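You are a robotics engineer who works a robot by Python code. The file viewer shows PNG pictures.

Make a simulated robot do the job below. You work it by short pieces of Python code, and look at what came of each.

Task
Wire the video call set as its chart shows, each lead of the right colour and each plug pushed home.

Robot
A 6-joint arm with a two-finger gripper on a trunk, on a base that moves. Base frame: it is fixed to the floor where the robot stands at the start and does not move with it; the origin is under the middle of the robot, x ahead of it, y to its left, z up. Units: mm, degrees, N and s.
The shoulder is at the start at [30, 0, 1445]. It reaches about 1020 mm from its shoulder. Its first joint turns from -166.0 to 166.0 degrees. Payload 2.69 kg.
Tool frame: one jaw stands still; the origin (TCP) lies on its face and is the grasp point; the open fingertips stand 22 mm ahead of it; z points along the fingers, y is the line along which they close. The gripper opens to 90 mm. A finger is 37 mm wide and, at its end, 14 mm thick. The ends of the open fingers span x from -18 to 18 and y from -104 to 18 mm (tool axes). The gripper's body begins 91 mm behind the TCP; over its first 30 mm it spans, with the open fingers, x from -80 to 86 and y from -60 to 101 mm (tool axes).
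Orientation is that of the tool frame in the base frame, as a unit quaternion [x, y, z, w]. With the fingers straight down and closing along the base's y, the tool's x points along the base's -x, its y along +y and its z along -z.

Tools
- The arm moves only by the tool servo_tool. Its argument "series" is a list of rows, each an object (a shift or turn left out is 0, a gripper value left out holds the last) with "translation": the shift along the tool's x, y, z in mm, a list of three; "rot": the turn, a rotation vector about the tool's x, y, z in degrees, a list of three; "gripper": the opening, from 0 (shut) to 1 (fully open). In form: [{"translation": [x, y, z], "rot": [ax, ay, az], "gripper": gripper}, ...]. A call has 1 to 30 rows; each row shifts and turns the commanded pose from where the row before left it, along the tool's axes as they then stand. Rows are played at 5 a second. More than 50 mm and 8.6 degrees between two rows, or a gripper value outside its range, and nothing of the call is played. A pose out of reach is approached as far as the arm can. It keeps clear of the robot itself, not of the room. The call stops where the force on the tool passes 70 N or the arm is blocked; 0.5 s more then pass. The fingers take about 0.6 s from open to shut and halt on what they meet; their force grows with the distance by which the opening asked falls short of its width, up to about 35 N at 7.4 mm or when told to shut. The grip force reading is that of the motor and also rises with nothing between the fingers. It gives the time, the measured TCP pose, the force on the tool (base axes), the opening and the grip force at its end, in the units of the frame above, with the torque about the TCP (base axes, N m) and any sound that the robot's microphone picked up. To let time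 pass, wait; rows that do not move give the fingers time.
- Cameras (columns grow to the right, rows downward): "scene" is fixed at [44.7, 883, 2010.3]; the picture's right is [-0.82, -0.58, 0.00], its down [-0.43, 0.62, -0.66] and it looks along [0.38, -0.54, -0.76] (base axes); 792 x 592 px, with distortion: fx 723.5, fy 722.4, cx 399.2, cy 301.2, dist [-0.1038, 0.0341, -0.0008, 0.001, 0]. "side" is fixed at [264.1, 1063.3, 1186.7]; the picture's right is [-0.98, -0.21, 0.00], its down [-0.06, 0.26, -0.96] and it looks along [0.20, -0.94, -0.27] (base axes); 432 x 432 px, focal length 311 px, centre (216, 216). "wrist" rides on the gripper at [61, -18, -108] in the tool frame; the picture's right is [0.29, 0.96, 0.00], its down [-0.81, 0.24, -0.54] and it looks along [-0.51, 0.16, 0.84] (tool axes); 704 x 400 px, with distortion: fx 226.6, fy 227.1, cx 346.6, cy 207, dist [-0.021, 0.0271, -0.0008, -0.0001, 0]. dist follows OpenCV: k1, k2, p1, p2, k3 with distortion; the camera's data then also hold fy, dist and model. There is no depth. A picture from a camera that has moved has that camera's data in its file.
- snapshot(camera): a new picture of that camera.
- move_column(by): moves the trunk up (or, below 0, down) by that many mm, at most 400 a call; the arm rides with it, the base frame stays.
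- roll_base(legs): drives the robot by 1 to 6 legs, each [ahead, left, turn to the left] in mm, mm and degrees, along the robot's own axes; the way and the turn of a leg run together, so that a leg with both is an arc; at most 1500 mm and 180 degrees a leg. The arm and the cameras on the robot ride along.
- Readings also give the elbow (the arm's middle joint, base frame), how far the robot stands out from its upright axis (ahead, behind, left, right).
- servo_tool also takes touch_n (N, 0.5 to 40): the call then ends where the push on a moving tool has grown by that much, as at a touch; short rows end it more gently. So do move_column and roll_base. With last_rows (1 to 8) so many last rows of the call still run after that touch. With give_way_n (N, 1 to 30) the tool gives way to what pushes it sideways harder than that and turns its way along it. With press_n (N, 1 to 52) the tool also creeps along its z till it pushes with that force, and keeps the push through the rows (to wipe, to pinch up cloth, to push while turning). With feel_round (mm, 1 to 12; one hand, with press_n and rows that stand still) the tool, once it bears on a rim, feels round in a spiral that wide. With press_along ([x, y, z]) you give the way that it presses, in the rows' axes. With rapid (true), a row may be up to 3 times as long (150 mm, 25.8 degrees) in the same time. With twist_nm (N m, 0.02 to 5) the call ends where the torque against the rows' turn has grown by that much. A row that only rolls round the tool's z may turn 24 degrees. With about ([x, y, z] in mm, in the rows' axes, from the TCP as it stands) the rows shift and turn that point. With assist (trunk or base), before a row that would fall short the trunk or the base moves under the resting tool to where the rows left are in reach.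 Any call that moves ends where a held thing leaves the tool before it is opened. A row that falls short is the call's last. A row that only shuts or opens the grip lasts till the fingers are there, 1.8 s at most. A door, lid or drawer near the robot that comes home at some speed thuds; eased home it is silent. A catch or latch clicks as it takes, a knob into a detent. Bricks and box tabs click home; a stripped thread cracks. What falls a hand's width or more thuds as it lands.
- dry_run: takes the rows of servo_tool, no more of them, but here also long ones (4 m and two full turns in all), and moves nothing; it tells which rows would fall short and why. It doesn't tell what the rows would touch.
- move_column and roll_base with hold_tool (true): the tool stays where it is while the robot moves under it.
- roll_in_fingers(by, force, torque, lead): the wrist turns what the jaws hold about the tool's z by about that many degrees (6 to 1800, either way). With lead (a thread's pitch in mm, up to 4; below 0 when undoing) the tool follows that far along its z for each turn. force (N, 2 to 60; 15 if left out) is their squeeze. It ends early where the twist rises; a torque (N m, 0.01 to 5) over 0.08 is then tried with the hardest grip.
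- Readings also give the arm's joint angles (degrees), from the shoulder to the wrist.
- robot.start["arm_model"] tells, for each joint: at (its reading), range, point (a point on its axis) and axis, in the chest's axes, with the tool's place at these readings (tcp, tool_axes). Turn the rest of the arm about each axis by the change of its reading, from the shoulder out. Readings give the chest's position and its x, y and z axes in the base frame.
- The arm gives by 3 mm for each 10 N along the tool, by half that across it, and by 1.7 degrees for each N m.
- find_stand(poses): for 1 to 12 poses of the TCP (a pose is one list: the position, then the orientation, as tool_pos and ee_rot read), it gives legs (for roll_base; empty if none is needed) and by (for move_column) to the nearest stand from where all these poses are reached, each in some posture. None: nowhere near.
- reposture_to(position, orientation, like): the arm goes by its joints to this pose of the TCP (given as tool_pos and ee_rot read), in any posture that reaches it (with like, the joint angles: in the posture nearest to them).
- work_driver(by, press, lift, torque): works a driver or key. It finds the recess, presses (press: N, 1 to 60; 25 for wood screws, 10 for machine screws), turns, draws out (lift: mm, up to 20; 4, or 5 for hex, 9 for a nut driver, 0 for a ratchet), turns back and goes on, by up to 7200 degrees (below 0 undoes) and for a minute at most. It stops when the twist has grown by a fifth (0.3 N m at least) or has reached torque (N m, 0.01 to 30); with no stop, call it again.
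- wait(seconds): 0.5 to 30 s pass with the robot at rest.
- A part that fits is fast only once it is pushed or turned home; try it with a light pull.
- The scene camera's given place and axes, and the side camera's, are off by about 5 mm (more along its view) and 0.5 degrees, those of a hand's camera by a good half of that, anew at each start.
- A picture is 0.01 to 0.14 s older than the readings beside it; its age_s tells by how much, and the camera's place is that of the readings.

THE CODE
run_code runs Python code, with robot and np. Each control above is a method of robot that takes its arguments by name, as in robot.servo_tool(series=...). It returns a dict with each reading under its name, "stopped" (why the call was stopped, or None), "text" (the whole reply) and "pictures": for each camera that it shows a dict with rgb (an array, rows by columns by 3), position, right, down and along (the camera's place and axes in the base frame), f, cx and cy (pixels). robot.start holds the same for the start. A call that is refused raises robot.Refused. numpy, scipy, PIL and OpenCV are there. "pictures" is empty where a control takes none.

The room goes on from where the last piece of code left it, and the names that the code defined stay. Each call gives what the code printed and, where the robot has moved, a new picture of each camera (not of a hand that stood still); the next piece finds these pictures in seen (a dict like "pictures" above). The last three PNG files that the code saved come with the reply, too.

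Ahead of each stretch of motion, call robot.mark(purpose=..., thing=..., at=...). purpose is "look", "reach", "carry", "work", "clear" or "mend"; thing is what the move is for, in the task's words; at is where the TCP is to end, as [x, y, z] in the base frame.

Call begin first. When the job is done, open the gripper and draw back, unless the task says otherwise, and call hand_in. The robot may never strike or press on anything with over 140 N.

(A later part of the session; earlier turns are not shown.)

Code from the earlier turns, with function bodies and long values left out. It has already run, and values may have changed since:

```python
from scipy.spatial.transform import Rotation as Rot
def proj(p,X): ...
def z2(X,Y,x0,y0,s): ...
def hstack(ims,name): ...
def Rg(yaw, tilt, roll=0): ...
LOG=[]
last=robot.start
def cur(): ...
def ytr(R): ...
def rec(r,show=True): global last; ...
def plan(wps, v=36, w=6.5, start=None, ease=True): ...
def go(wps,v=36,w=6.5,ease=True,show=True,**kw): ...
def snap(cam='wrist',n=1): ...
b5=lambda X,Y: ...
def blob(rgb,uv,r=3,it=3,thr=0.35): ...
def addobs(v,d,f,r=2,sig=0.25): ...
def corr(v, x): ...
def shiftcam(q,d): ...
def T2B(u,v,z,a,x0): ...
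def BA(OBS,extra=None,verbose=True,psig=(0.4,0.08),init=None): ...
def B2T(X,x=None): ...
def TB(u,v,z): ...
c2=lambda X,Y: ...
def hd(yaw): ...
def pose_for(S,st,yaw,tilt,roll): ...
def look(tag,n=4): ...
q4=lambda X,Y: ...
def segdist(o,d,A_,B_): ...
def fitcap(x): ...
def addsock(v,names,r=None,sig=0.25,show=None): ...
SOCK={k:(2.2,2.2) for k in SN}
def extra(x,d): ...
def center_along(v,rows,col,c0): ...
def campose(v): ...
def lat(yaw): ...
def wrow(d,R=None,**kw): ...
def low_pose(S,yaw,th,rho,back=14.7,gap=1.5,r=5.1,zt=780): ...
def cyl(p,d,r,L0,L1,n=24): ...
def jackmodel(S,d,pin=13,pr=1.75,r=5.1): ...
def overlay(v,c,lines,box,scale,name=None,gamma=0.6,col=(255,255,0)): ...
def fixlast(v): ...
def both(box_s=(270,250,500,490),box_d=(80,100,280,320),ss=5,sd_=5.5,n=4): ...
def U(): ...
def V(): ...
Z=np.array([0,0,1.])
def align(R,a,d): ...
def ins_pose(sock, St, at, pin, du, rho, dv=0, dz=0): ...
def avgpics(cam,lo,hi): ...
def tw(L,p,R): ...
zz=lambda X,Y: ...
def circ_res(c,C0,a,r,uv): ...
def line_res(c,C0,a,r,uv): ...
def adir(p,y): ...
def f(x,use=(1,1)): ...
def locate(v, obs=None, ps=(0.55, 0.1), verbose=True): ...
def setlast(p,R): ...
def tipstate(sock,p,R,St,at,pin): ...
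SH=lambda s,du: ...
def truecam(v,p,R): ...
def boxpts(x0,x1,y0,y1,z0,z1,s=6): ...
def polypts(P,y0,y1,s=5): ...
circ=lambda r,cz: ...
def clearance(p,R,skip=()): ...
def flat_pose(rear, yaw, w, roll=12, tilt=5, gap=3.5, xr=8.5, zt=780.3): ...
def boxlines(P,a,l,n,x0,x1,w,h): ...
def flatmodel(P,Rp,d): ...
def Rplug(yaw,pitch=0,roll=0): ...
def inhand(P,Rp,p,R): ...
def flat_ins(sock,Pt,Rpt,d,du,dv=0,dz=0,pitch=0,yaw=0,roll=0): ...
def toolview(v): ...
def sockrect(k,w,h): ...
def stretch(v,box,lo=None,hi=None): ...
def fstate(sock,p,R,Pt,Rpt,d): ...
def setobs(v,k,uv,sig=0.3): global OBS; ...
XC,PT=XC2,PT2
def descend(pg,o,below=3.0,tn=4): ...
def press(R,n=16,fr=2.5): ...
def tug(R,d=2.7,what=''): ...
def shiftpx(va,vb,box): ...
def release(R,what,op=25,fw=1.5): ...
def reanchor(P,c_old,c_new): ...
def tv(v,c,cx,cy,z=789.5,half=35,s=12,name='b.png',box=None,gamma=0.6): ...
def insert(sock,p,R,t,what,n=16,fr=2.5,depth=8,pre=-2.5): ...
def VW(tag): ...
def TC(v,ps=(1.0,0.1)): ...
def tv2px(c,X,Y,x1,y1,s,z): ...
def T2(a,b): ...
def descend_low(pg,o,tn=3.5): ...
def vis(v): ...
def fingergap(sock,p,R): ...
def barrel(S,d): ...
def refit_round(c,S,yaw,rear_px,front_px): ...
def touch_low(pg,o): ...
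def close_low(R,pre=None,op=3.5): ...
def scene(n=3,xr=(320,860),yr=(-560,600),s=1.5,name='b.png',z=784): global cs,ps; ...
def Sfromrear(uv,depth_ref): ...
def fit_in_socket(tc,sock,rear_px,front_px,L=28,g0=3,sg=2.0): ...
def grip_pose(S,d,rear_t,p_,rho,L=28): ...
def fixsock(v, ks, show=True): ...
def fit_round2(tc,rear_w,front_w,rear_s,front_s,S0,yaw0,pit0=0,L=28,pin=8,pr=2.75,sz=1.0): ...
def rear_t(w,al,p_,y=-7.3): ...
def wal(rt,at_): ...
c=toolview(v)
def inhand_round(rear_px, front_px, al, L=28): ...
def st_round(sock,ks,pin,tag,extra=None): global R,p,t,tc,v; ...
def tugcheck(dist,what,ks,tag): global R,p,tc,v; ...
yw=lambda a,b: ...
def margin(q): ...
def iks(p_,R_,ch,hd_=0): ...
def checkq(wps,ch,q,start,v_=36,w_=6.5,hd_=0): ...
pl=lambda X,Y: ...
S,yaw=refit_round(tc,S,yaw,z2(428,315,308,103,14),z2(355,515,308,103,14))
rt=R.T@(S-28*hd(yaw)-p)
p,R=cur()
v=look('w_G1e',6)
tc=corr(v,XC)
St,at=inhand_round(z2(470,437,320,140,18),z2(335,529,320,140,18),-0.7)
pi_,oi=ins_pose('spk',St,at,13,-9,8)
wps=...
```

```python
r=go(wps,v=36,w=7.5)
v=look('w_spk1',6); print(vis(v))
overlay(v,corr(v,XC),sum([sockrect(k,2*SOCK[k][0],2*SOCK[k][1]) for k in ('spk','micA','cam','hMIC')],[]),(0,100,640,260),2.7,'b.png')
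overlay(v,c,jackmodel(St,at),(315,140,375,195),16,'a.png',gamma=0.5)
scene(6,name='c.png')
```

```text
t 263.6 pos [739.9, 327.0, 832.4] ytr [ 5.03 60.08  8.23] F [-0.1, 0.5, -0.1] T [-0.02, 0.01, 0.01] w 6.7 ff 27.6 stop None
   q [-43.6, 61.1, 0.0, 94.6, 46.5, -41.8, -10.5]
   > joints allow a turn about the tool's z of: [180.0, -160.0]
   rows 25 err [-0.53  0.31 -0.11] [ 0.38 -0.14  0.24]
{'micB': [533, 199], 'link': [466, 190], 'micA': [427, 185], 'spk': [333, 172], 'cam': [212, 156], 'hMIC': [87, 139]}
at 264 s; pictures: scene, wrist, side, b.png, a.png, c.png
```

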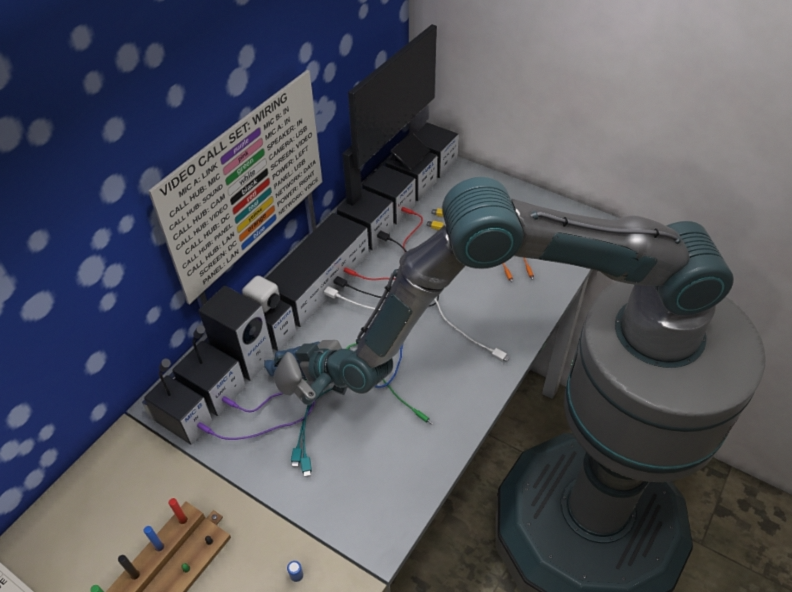

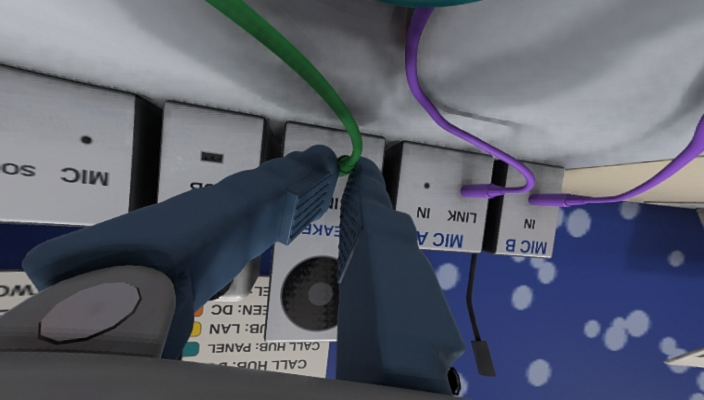

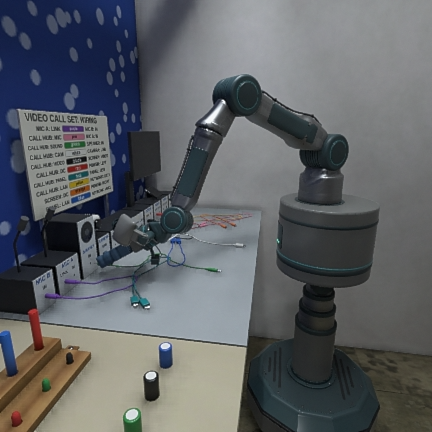

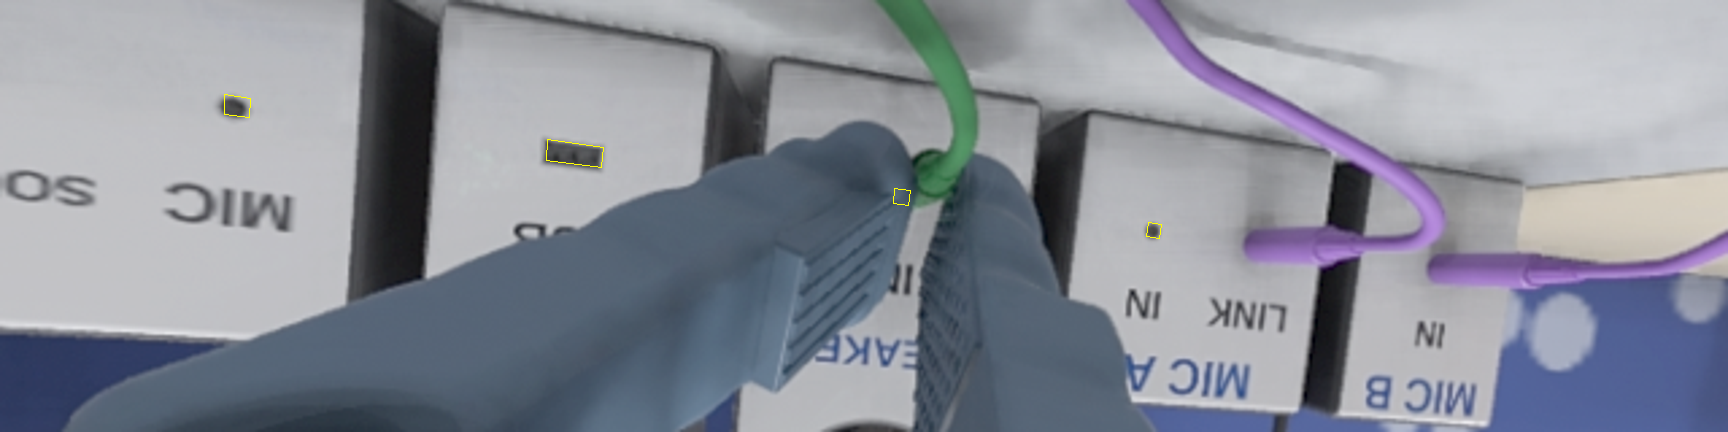

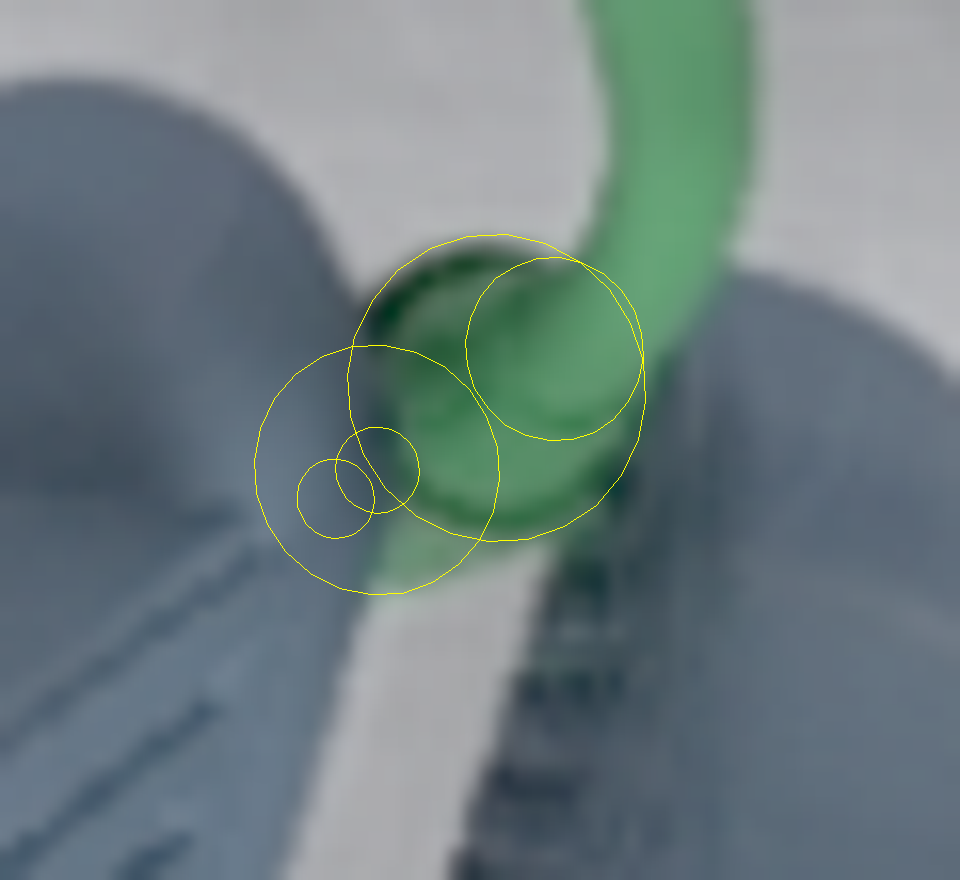

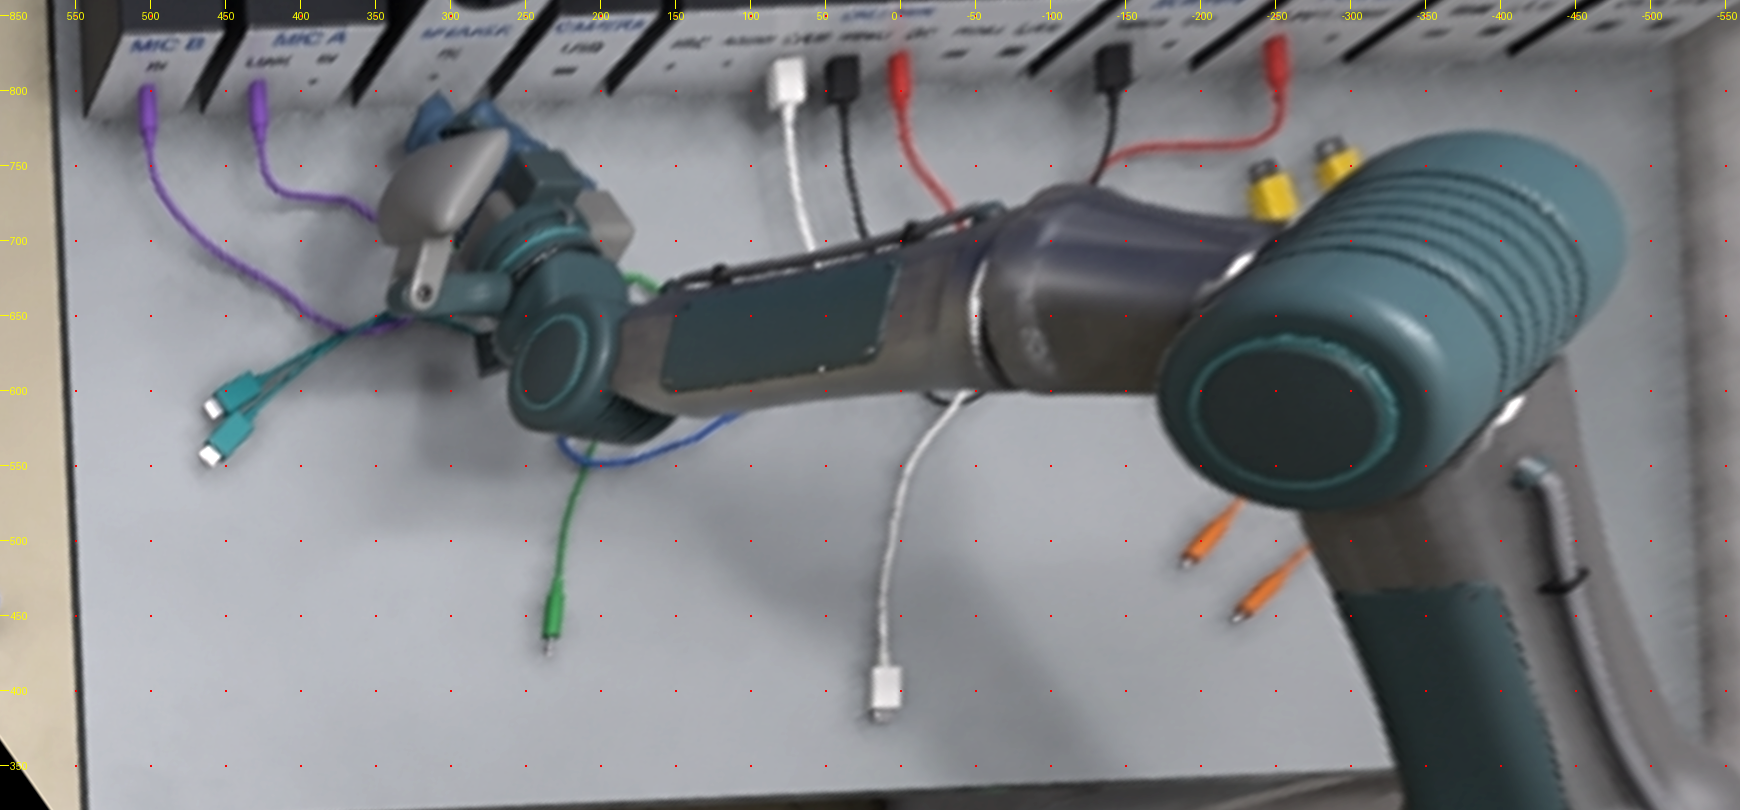

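```python
ve=VW('w_G1e'); ims=[]
for fx,fy in ((335,529),(318,532),(300,536)):
    St_,at_=inhand_round(z2(473,436,320,140,18),z2(fx,fy,320,140,18),-0.7)
    ims.append(overlay(ve,c,cyl(St_,at_,5.05,-28,0)+cyl(St_,at_,2.35,-38,-38)[:1],(328,150,362,182),18,gamma=0.6))
hstack(ims,'a.png')
St,at=inhand_round(z2(473,436,320,140,18),z2(318,532,320,140,18),-0.7)
p,R,tc=fixsock(v,['micA','cam','hMIC']); t,a=tipstate('spk',p,R,St,at,13); print(t,a,fingergap('spk',p,R)); setlast(p,R)
```

```text
rear [15.33 -5.93  8.11] p,y [59.8 -2.3] w,al (np.float64(17.33), np.float64(-0.7), np.float64(59.8))
rear [15.27 -5.91  8.28] p,y [59.2 -3.5] w,al (np.float64(17.36), np.float64(-0.7), np.float64(59.2))
rear [15.2  -5.89  8.48] p,y [58.5 -4.8] w,al (np.float64(17.39), np.float64(-0.7), np.float64(58.5))
rear [15.27 -5.91  8.28] p,y [59.2 -3.5] w,al (np.float64(17.36), np.float64(-0.7), np.float64(59.2))
locate d [ 0.21  0.49 -0.39  0.05  0.01  0.  ] res [-0.1  0.3  0.3 -0.3 -0.1 -0. ] p [738.6  326.77 831.96] [ 4.95 60.    8.22]
[('micA', [0.0, -0.1]), ('cam', [-0.1, 0.1]), ('hMIC', [0.0, 0.0])]
[-10.68  -0.46  -0.45] [-1.11  0.27] 24.313557282608496
at 264 s; pictures: a.png
```

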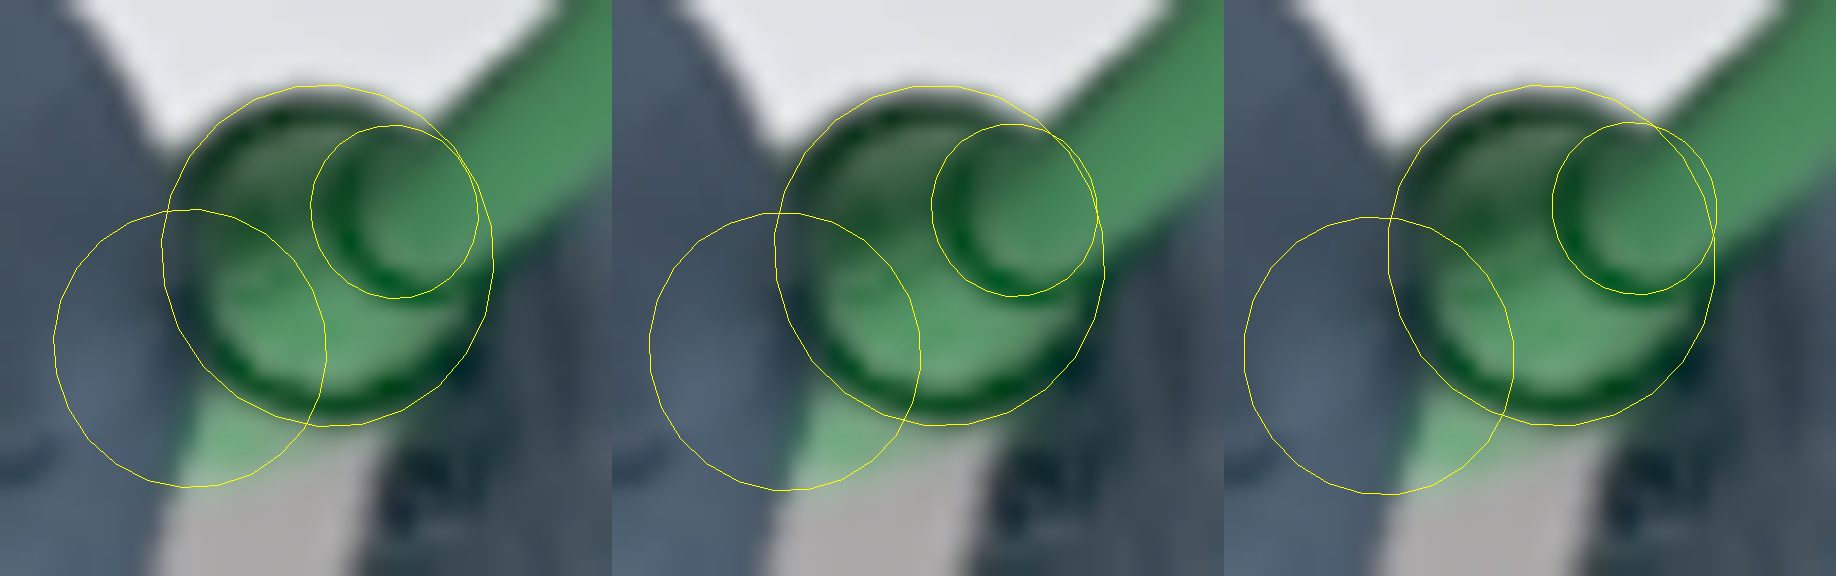

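```python
pi_,oi=ins_pose('spk',St,at,13,-3,8)
robot.mark(purpose='work',thing='push green plug into SPEAKER: IN',at=(pi_+16*U()).tolist())
rows,Q=plan([(pi_,oi)],v=5,w=2,ease=False); r=rec(robot.servo_tool(series=rows))
st_round('spk',['micA','cam','hMIC'],13,'w_spk2')
```

```text
t 264.4 pos [747.8, 328.2, 831.9] ytr [ 5.97 59.97  7.82] F [-0.6, -0.5, -0.1] T [0.01, -0.03, 0.0] w 6.7 ff 28.0 stop None
   q [-42.9, 61.5, 0.0, 93.4, 45.6, -40.8, -11.3]
   > joints allow a turn about the tool's z of: [180.0, -160.0]
locate d [-0.62 -1.2  -0.28  0.01  0.01 -0.03] res [ 0.1  0.1 -0.3 -0.2  0.1  0.1] p [747.13 327.46 831.91] [ 5.8  60.08  7.81]
[('micA', [-0.0, -0.0]), ('cam', [0.1, 0.1]), ('hMIC', [-0.0, -0.0])]
tip [-2.04  0.34 -0.39] [-0.28  0.37] fingergap 15.779258896815762
at 264 s; pictures: scene, wrist, side, a.png
```

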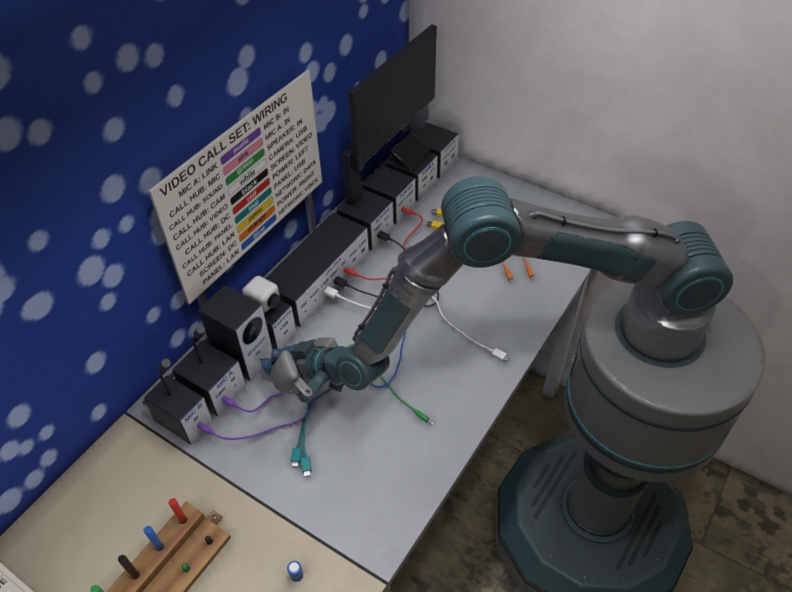

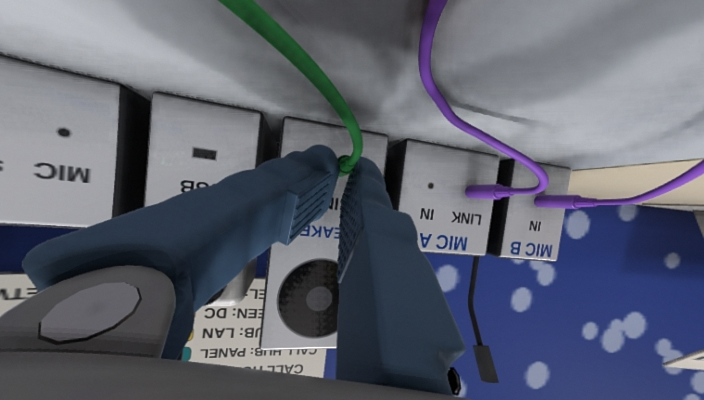

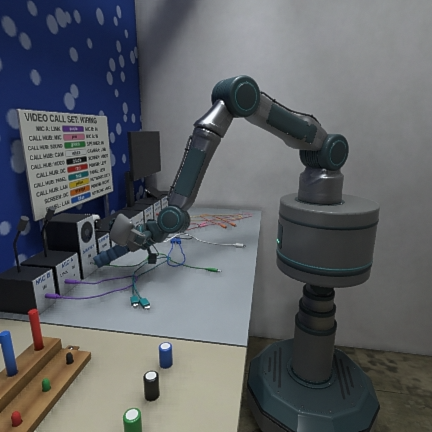

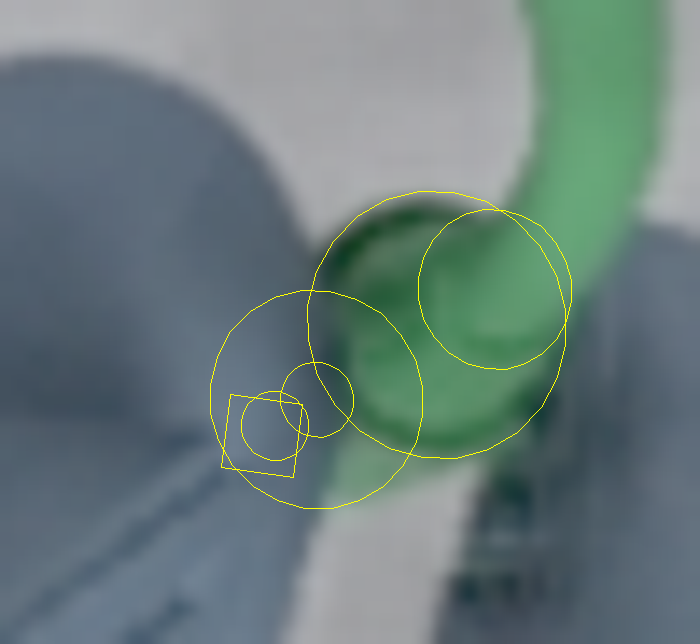

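```python
rows=[wrow(1.0*U()-0.3*V()+0.35*Z,R)]+[wrow(1.6*U(),R)]*5
r=rec(robot.servo_tool(series=rows,touch_n=5.5))
st_round('spk',['micA','cam','hMIC'],13,'w_spk3')
```

```text
t 265.9 pos [754.5, 326.9, 832.8] ytr [ 5.91 59.86  7.73] F [-3.7, -1.1, -0.2] T [-0.02, 0.1, -0.07] w 4.9 ff 24.6 stop None
   q [-42.4, 61.8, 0.0, 92.3, 45.9, -39.8, -12.2]
   > joints allow a turn about the tool's z of: [180.0, -160.0]
locate d [ 1.01  0.69  0.49  0.   -0.02  0.04] res [-0.   0.1 -0.1 -0.1  0.2  0.2] p [753.9  327.26 832.41] [ 5.7  59.72  7.82]
[('micA', [0.0, -0.0]), ('cam', [0.0, 0.0]), ('hMIC', [-0.1, -0.1])]
tip [ 4.6  -0.19 -0.15] [-0.32  0.01] fingergap 9.004101292190771
at 266 s; pictures: scene, wrist, side, a.png
```

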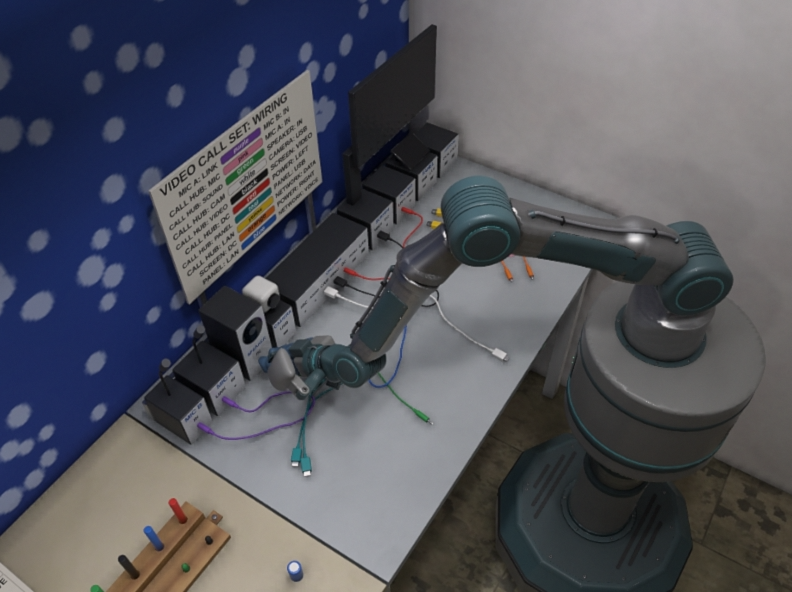

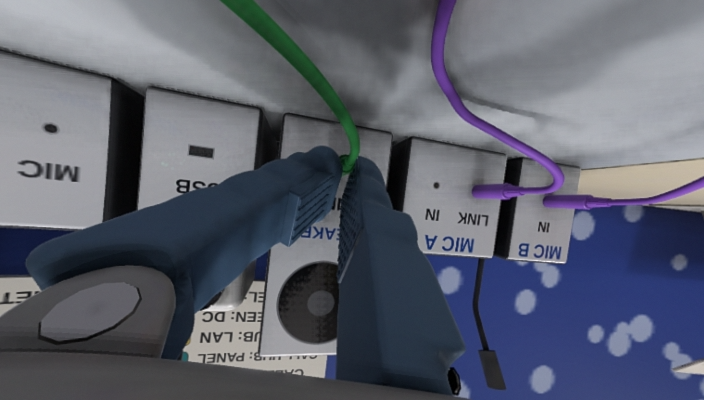

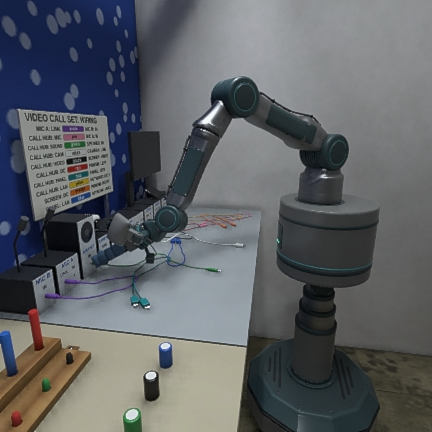

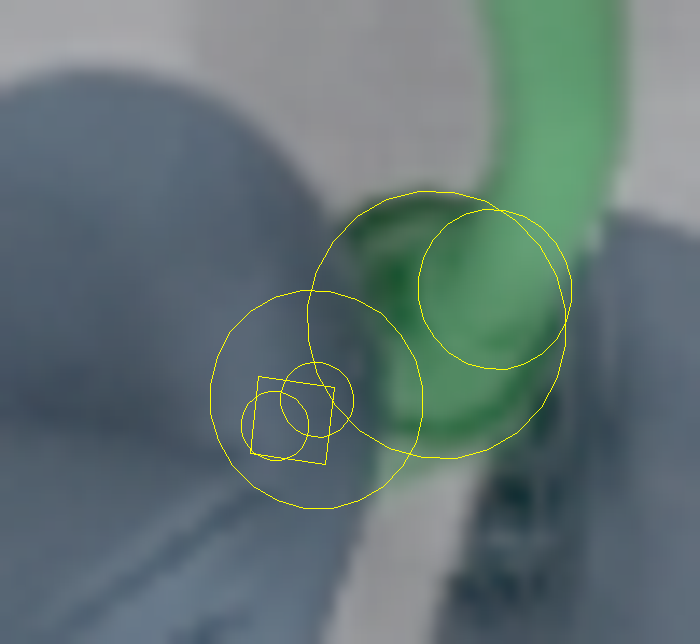

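```python
print([(i,list(r_.get('pictures',{}).keys()),r_['clock']) for i,r_ in list(enumerate(LOG))[-8:]])
ims=[overlay(VW(tg),TC(VW(tg)),sockrect('spk',3.8,3.8),(324,146,362,184),16,gamma=0.45) for tg in ('w_spk1','w_spk2','w_spk3')]; hstack(ims,'b.png')
rr,ps=snap('scene',16); ps['tag']='scene'; cs=corr(ps,XC)
rr,pp=snap('side',16); pp['tag']='side'; cd=corr(pp,XC)
mdl=jackmodel(p+R@St,R@at)
u1=proj(cs,PT['spk']).astype(int); u2=proj(cd,PT['spk']).astype(int)
hstack([overlay(ps,cs,mdl,(u1[0]-15,u1[1]-15,u1[0]+30,u1[1]+25),20,gamma=0.6),overlay(pp,cd,mdl,(u2[0]-15,u2[1]-20,u2[0]+25,u2[1]+20),20,gamma=0.6)],'a.png')
```

```text
[(127, [], 249.0), (128, [], 252.9), (129, [], 255.2), (130, [], 256.7), (131, [], 257.7), (132, [], 263.6), (133, [], 264.4), (134, [], 265.9)]
at 266 s; pictures: b.png, a.png
```

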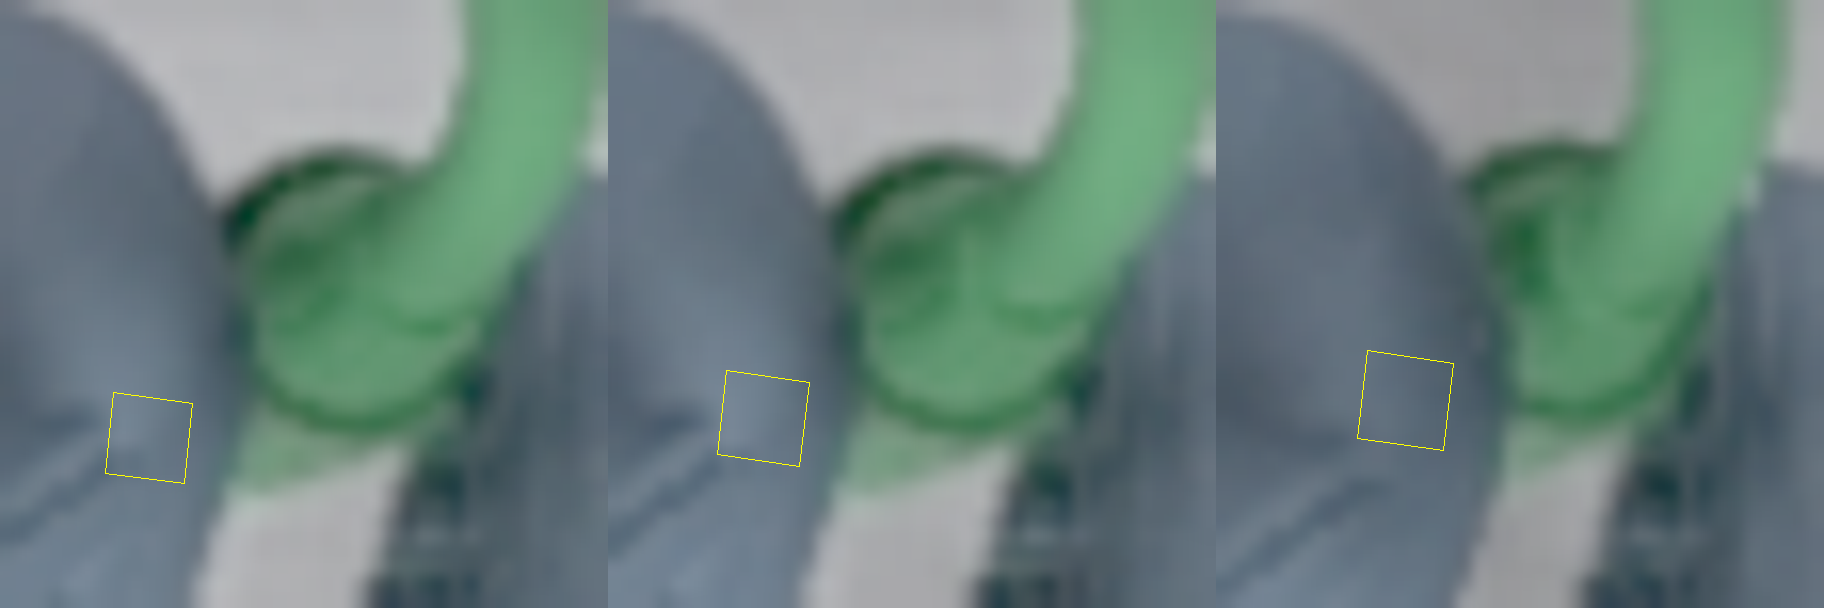

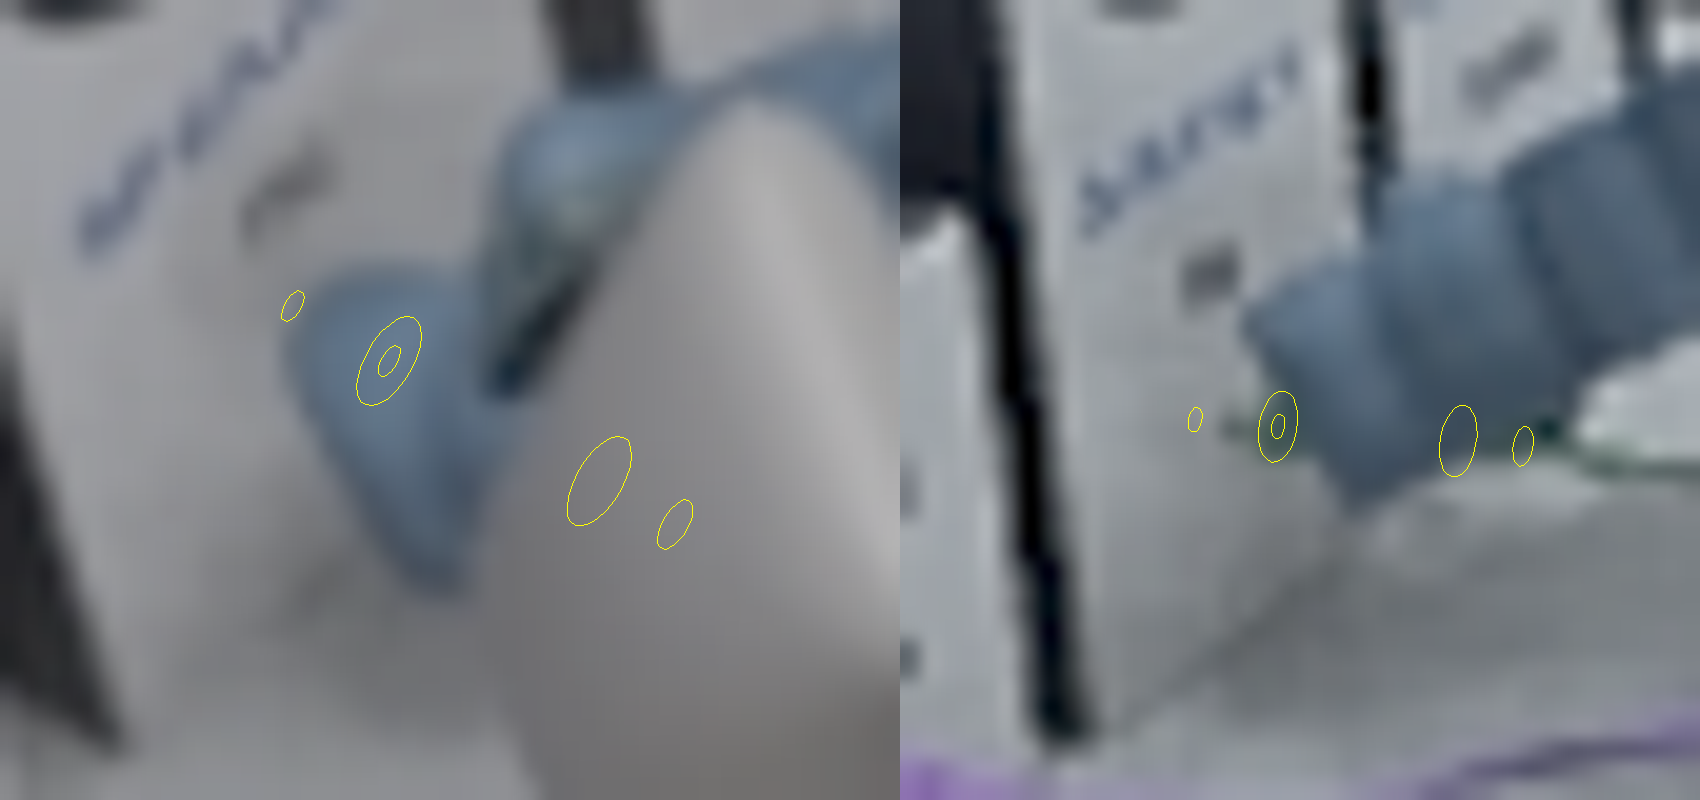

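```python
rr,pp=snap('side',40); pp['tag']='side'; cd=corr(pp,XC)
a=pp['rgb'].astype(float); u2=proj(cd,PT['spk']); print(u2, proj(cd,p+R@St), proj(cd,PT['spk']-13*U()))
np.set_printoptions(linewidth=200)
x0,y0=int(u2[0])-4,int(u2[1])-3
print(np.arange(x0,x0+14)); 
print((a[y0:y0+8,x0:x0+14,1]-0.5*(a[y0:y0+8,x0:x0+14,0]+a[y0:y0+8,x0:x0+14,2])).round().astype(int))
print(a[y0:y0+8,x0:x0+14].mean(2).round().astype(int))
for k in ('micA','cam','hMIC'):
    uv=proj(cd,PT[k]); print(k,uv,blob(pp['rgb'],uv,np.array([2,2]),thr=0.3)-uv)
```

```text
[ 89.69 262.58] [ 92.41 262.83] [ 93.86 262.91]
[85 86 87 88 89 90 91 92 93 94 95 96 97 98]
[[ 1  0  0  0  1  0  0  0  0  0 -1  0 -1  0]
 [ 1  0  1  0  0  0  1  2  0  0  0 -1  0  0]
 [ 1  1  2  1  1  1  3  4  2  0 -1  0  0 -1]
 [ 1  1  2  0  0  2  5  8  5  2 -1  0  0  0]
 [ 1  2  1  0  1  2  7 10  8  2  0 -1  0  0]
 [ 1  0  1  1  1  2  6  8  6  3  0  0 -1 -1]
 [ 1  0  0  0  0  2  3  4  4  1  0  0 -1  0]
 [ 0  0  1  1  0  0  0  2  2  0  0  0 -1  0]]
[[107 104 105 102 103 106  75  44  51  55  60  60  53  40]
 [111 108 109 108 105 104 106  47  38  46  53  57  55  47]
 [114 106 103 102 103 102 105  63  37  41  47  54  56  52]
 [113 104 101 101 103  82  86  52  35  38  44  50  54  51]
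 [109 100  96  93  93  54  54  39  35  37  40  44  46  45]
 [111 104  97  93  95  83  69  42  42  43  37  39  40  40]
 [111 108 101  95  93  86  82  77  78  80  44  37  37  35]
 [107 106 100  95  93  89  86  78  80  84  62  37  36  41]]
micA [ 73.28 274.65] [ 0.72 -0.16]
cam [104.62 251.61] [0.56 0.68]
hMIC [115.04 243.95] [-0.22  1.68]
at 266 s; pictures: none, as the robot has not moved
```

```python
def grip_pose(S,d,rear_t,p_,rho,L=28,y_=0):
    a=adir(p_,y_); yaw=np.degrees(np.arctan2(d[1],d[0])); pit=np.degrees(np.arcsin(d[2]))
    R_=align(Rg(yaw-y_,p_+pit,rho),a,d); return (S-L*d)-R_@np.array(rear_t,float),ytr(R_)
d=Rplug(XC[18],-3)[:,0]; S=PT['spk']-8.2*d
pg,og=grip_pose(S,d,(5.5,-7.5,8.0),54,8,y_=-3); print(p,ytr(R)); print(pg,og,clearance(pg,Rg(*og)),fingergap('spk',pg,Rg(*og)))
robot.mark(purpose='reach',thing='deep grip on green plug in SPEAKER: IN',at=pg.tolist())
r=rec(robot.servo_tool(series=[{'gripper':16/90},wrow(1.5*V(),R)]))
setlast(p+1.5*V(),R)
r=go([(0.5*(p+pg)+1.3*V(),0.5*(ytr(R)+og)),(pg,og)],v=6,w=2.5,ease=False)
v=look('w_spk4',6); p,R,tc=fixsock(v,['micA','cam','hMIC']); setlast(p,R)
print(R.T@(S-28*d-p), R.T@d)
overlay(v,tc,jackmodel(S,d),(305,140,370,205),14,'a.png',gamma=0.5)
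```

```text
[753.9  327.26 832.41] [ 5.7  59.72  7.82]
[749.55 329.47 822.56] [ 5.91 57.45  7.95] [(np.float64(29.6), 'cam', 'table'), (np.float64(34.2), 'finger', 'table'), (np.float64(51.5), 'finger', 'boxes')] 13.183969966985183
t 267.7 pos [756.6, 329.8, 832.7] ytr [ 5.84 59.59  7.65] F [0.0, 0.9, -1.3] T [0.01, 0.03, 0.0] w 16.0 ff 0.1 stop None
   q [-42.4, 61.9, 0.0, 91.7, 46.6, -39.5, -12.8]
   > joints allow a turn about the tool's z of: [180.0, -160.0]
t 268.4 pos [752.1, 330.8, 823.5] ytr [ 6.19 57.69  8.14] F [-0.8, -0.4, 0.4] T [0.01, 0.01, 0.0] w 16.0 ff 0.0 stop None
   q [-42.2, 62.1, 0.0, 92.1, 45.5, -37.7, -11.8]
   > joints allow a turn about the tool's z of: [180.0, -160.0]
   rows 2 err [2.55 1.33 0.94] [0.28 0.24 0.18]
locate d [ 0.33 -0.58  0.1   0.01 -0.    0.23] res [ 1.   0.6 -3.  -1.9  2.3  1.9] p [750.38 328.41 822.92] [ 6.33 57.63  8.26]
[('micA', [-0.2, -0.1]), ('cam', [0.8, 0.5]), ('hMIC', [-1.2, -1.0])]
[ 6.33 -6.5   7.6 ] [-0.59 -0.06  0.81]
at 268 s; pictures: scene, wrist, side, a.png
```

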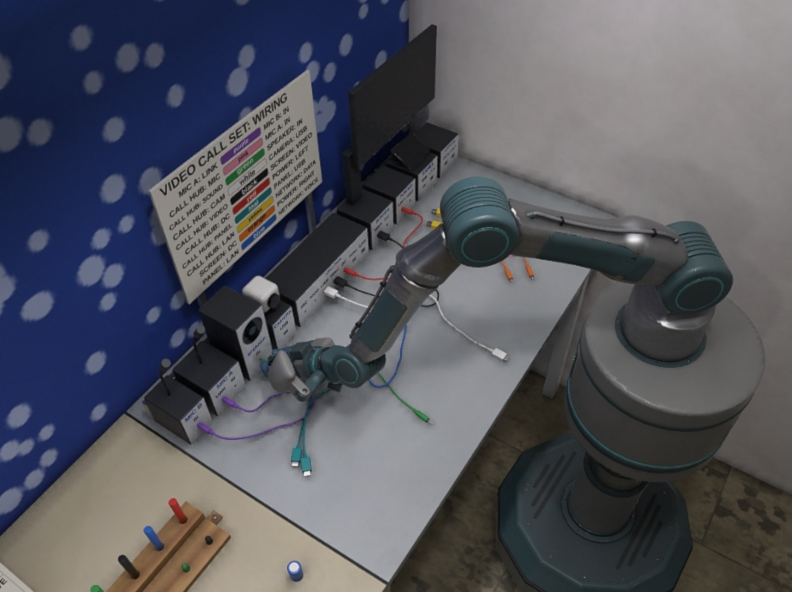

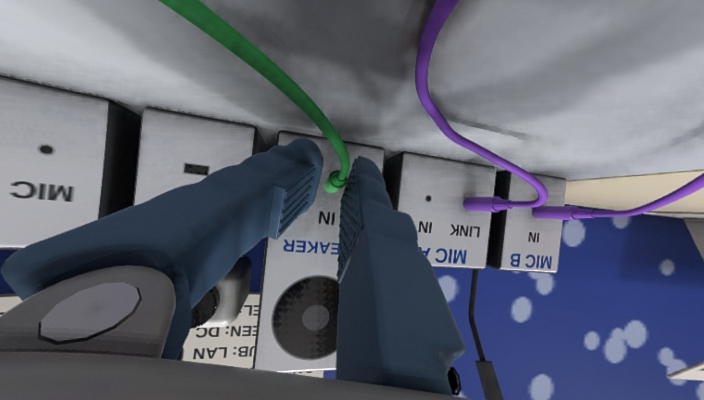

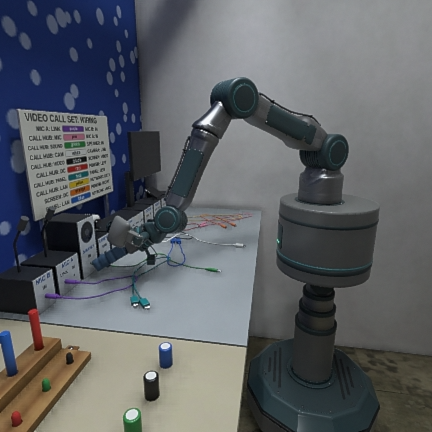

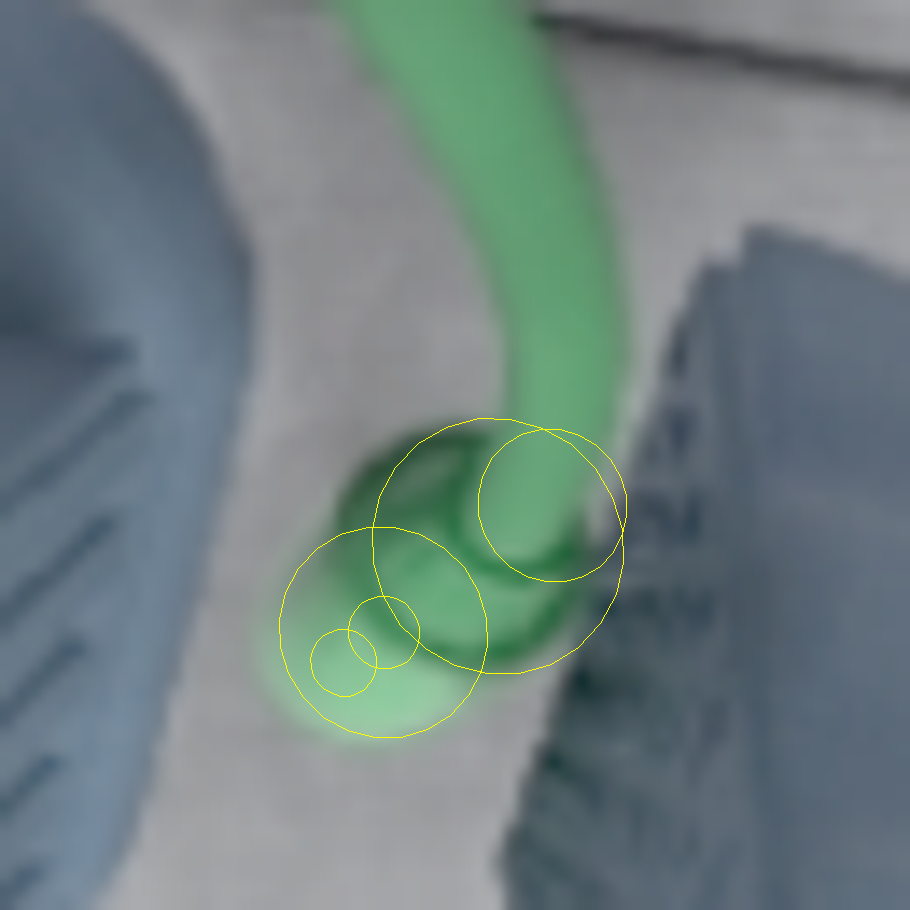

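```python
p,R,tc=fixsock(v,['micA','hMIC']); setlast(p,R)
S,d,x=fit_in_socket(tc,'spk',z2(461,546,305,140,14),z2(366,638,305,140,14),g0=8,sg=1.5)
rt=R.T@(S-28*d-p); print(rt,R.T@d)
dv=(rt[1]+5.8)*0.85; print(dv)
rows=[wrow(dv*0.5*V(),R,gripper=11/90),wrow(dv*0.5*V(),R,gripper=0),{},{}]
r=rec(robot.servo_tool(series=rows))
v=look('w_spk5',6); p,R,tc=fixsock(v,['micA','hMIC','cam']); setlast(p,R)
overlay(v,tc,jackmodel(S,d),(305,140,370,205),14,'a.png',gamma=0.5)
```

```text
locate d [ 0.53  0.58  0.28 -0.06 -0.01  0.03] res [ 0.  -0.2  0.1  0.4] p [750.7  329.16 823.08] [ 6.13 57.63  8.19]
[('micA', [-0.0, 0.0]), ('hMIC', [-0.0, -0.2])]
yaw,pitch(+down),gap,dv,dz [ 1.13 -3.12  7.23  0.    0.31] res [-0.   0.1  0.1 -0.6  0.   0.9 -0.5]
[ 5.75 -7.91  7.89] [-0.58 -0.04  0.81]
-1.7933583946686091
t 269.8 pos [751.2, 328.6, 822.5] ytr [ 6.38 57.54  8.03] F [-1.3, 2.0, 0.3] T [0.0, 0.05, 0.1] w 8.1 ff 34.7 stop None
   q [-42.0, 62.0, 0.0, 92.2, 45.1, -37.4, -11.6]
   > mean force: [-0.04, 1.93, -0.1]
   > joints allow a turn about the tool's z of: [180.0, -160.0]
locate d [ 0.34 -0.2  -0.43  0.05  0.01  0.01] res [-0.   0.3  0.2  0.1 -0.2 -0.4] p [750.67 328.22 821.99] [ 6.32 57.47  8.06]
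[('micA', [0.0, -0.1]), ('hMIC', [-0.1, -0.0]), ('cam', [0.0, 0.1])]
at 270 s; pictures: scene, wrist, side, a.png
```

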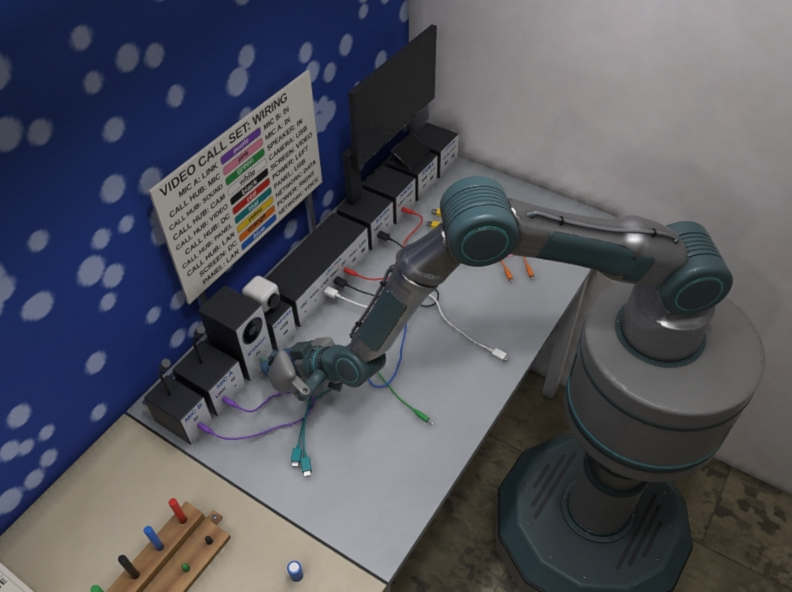

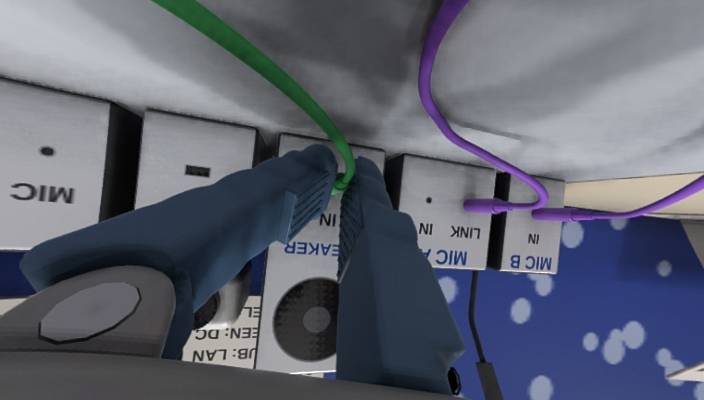

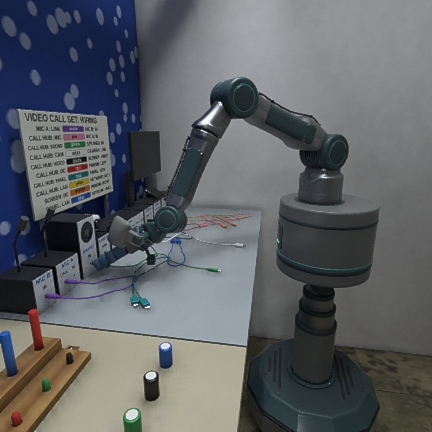

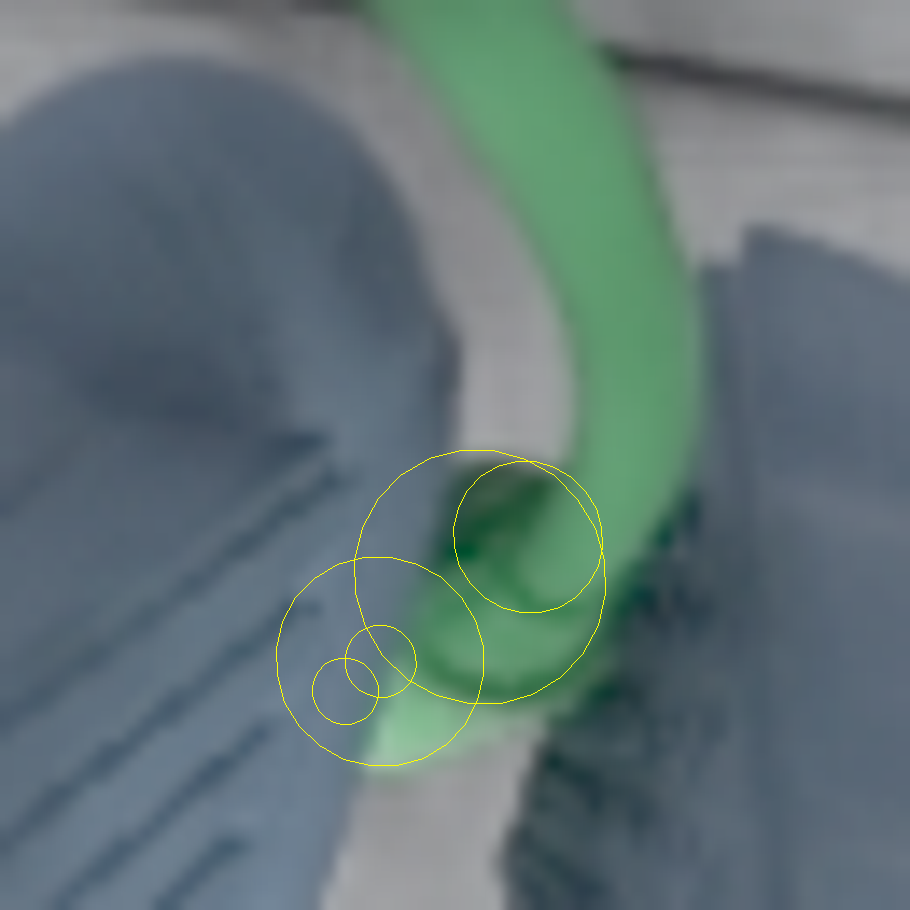

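```python
def push_home(sock,S,d,gap,extra=5.2,tn=16):
    global at,St
    at=R.T@d; St=R.T@(S-p)
    rv=np.cross(d,U()); M=PT[sock]+2*U(); Q_=Rot.from_rotvec(rv).as_matrix()
    Rn=Q_@R; pn=M+Q_@(p-M)+1.0*U()
    rows,Q=plan([(pn,ytr(Rn))],v=3,w=2.5,ease=False); tot=gap+extra-1.0; n=int(np.ceil(tot/1.9))
    rows+=[wrow(tot/n*U()+0.5/n*Z,Rn)]*n
    return rec(robot.servo_tool(series=rows,touch_n=tn))
S,d,x=fit_in_socket(tc,'spk',z2(510,582,305,140,14),z2(388,665,305,140,14),g0=7.5,sg=1.0)
robot.mark(purpose='work',thing='push green plug home in SPEAKER: IN',at=(p+x[2]*U()).tolist())
r=push_home('spk',S,d,x[2])
st_round('spk',['micA','cam','hMIC'],13,'w_spk6')
```

```text
yaw,pitch(+down),gap,dv,dz [-0.62 -2.98  7.31  0.1   0.31] res [ 0.   0.1 -0.1 -0.7  0.3  0.9 -0.2]
t 271.8 pos [758.1, 328.4, 824.5] ytr [ 6.35 54.3   8.1 ] F [-14.3, 1.7, 1.6] T [0.03, 0.01, 0.06] w 7.7 ff 34.8 stop None
   q [-40.9, 61.4, 0.0, 90.5, 47.0, -32.2, -14.7]
   > joints allow a turn about the tool's z of: [190.0, -150.0]
   > heard: snap
locate d [-0.15  0.53 -0.02  0.07  0.    0.01] res [ 0.   0.3  0.1 -0.2  0.  -0.3] p [757.49 327.96 824.24] [ 6.41 54.28  8.18]
[('micA', [-0.0, -0.1]), ('cam', [-0.0, 0.0]), ('hMIC', [-0.0, 0.1])]
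tip [12.09 -0.11  0.39] [-0.08 -0.19] fingergap 5.28750529759327
at 272 s; pictures: scene, wrist, side, a.png
```

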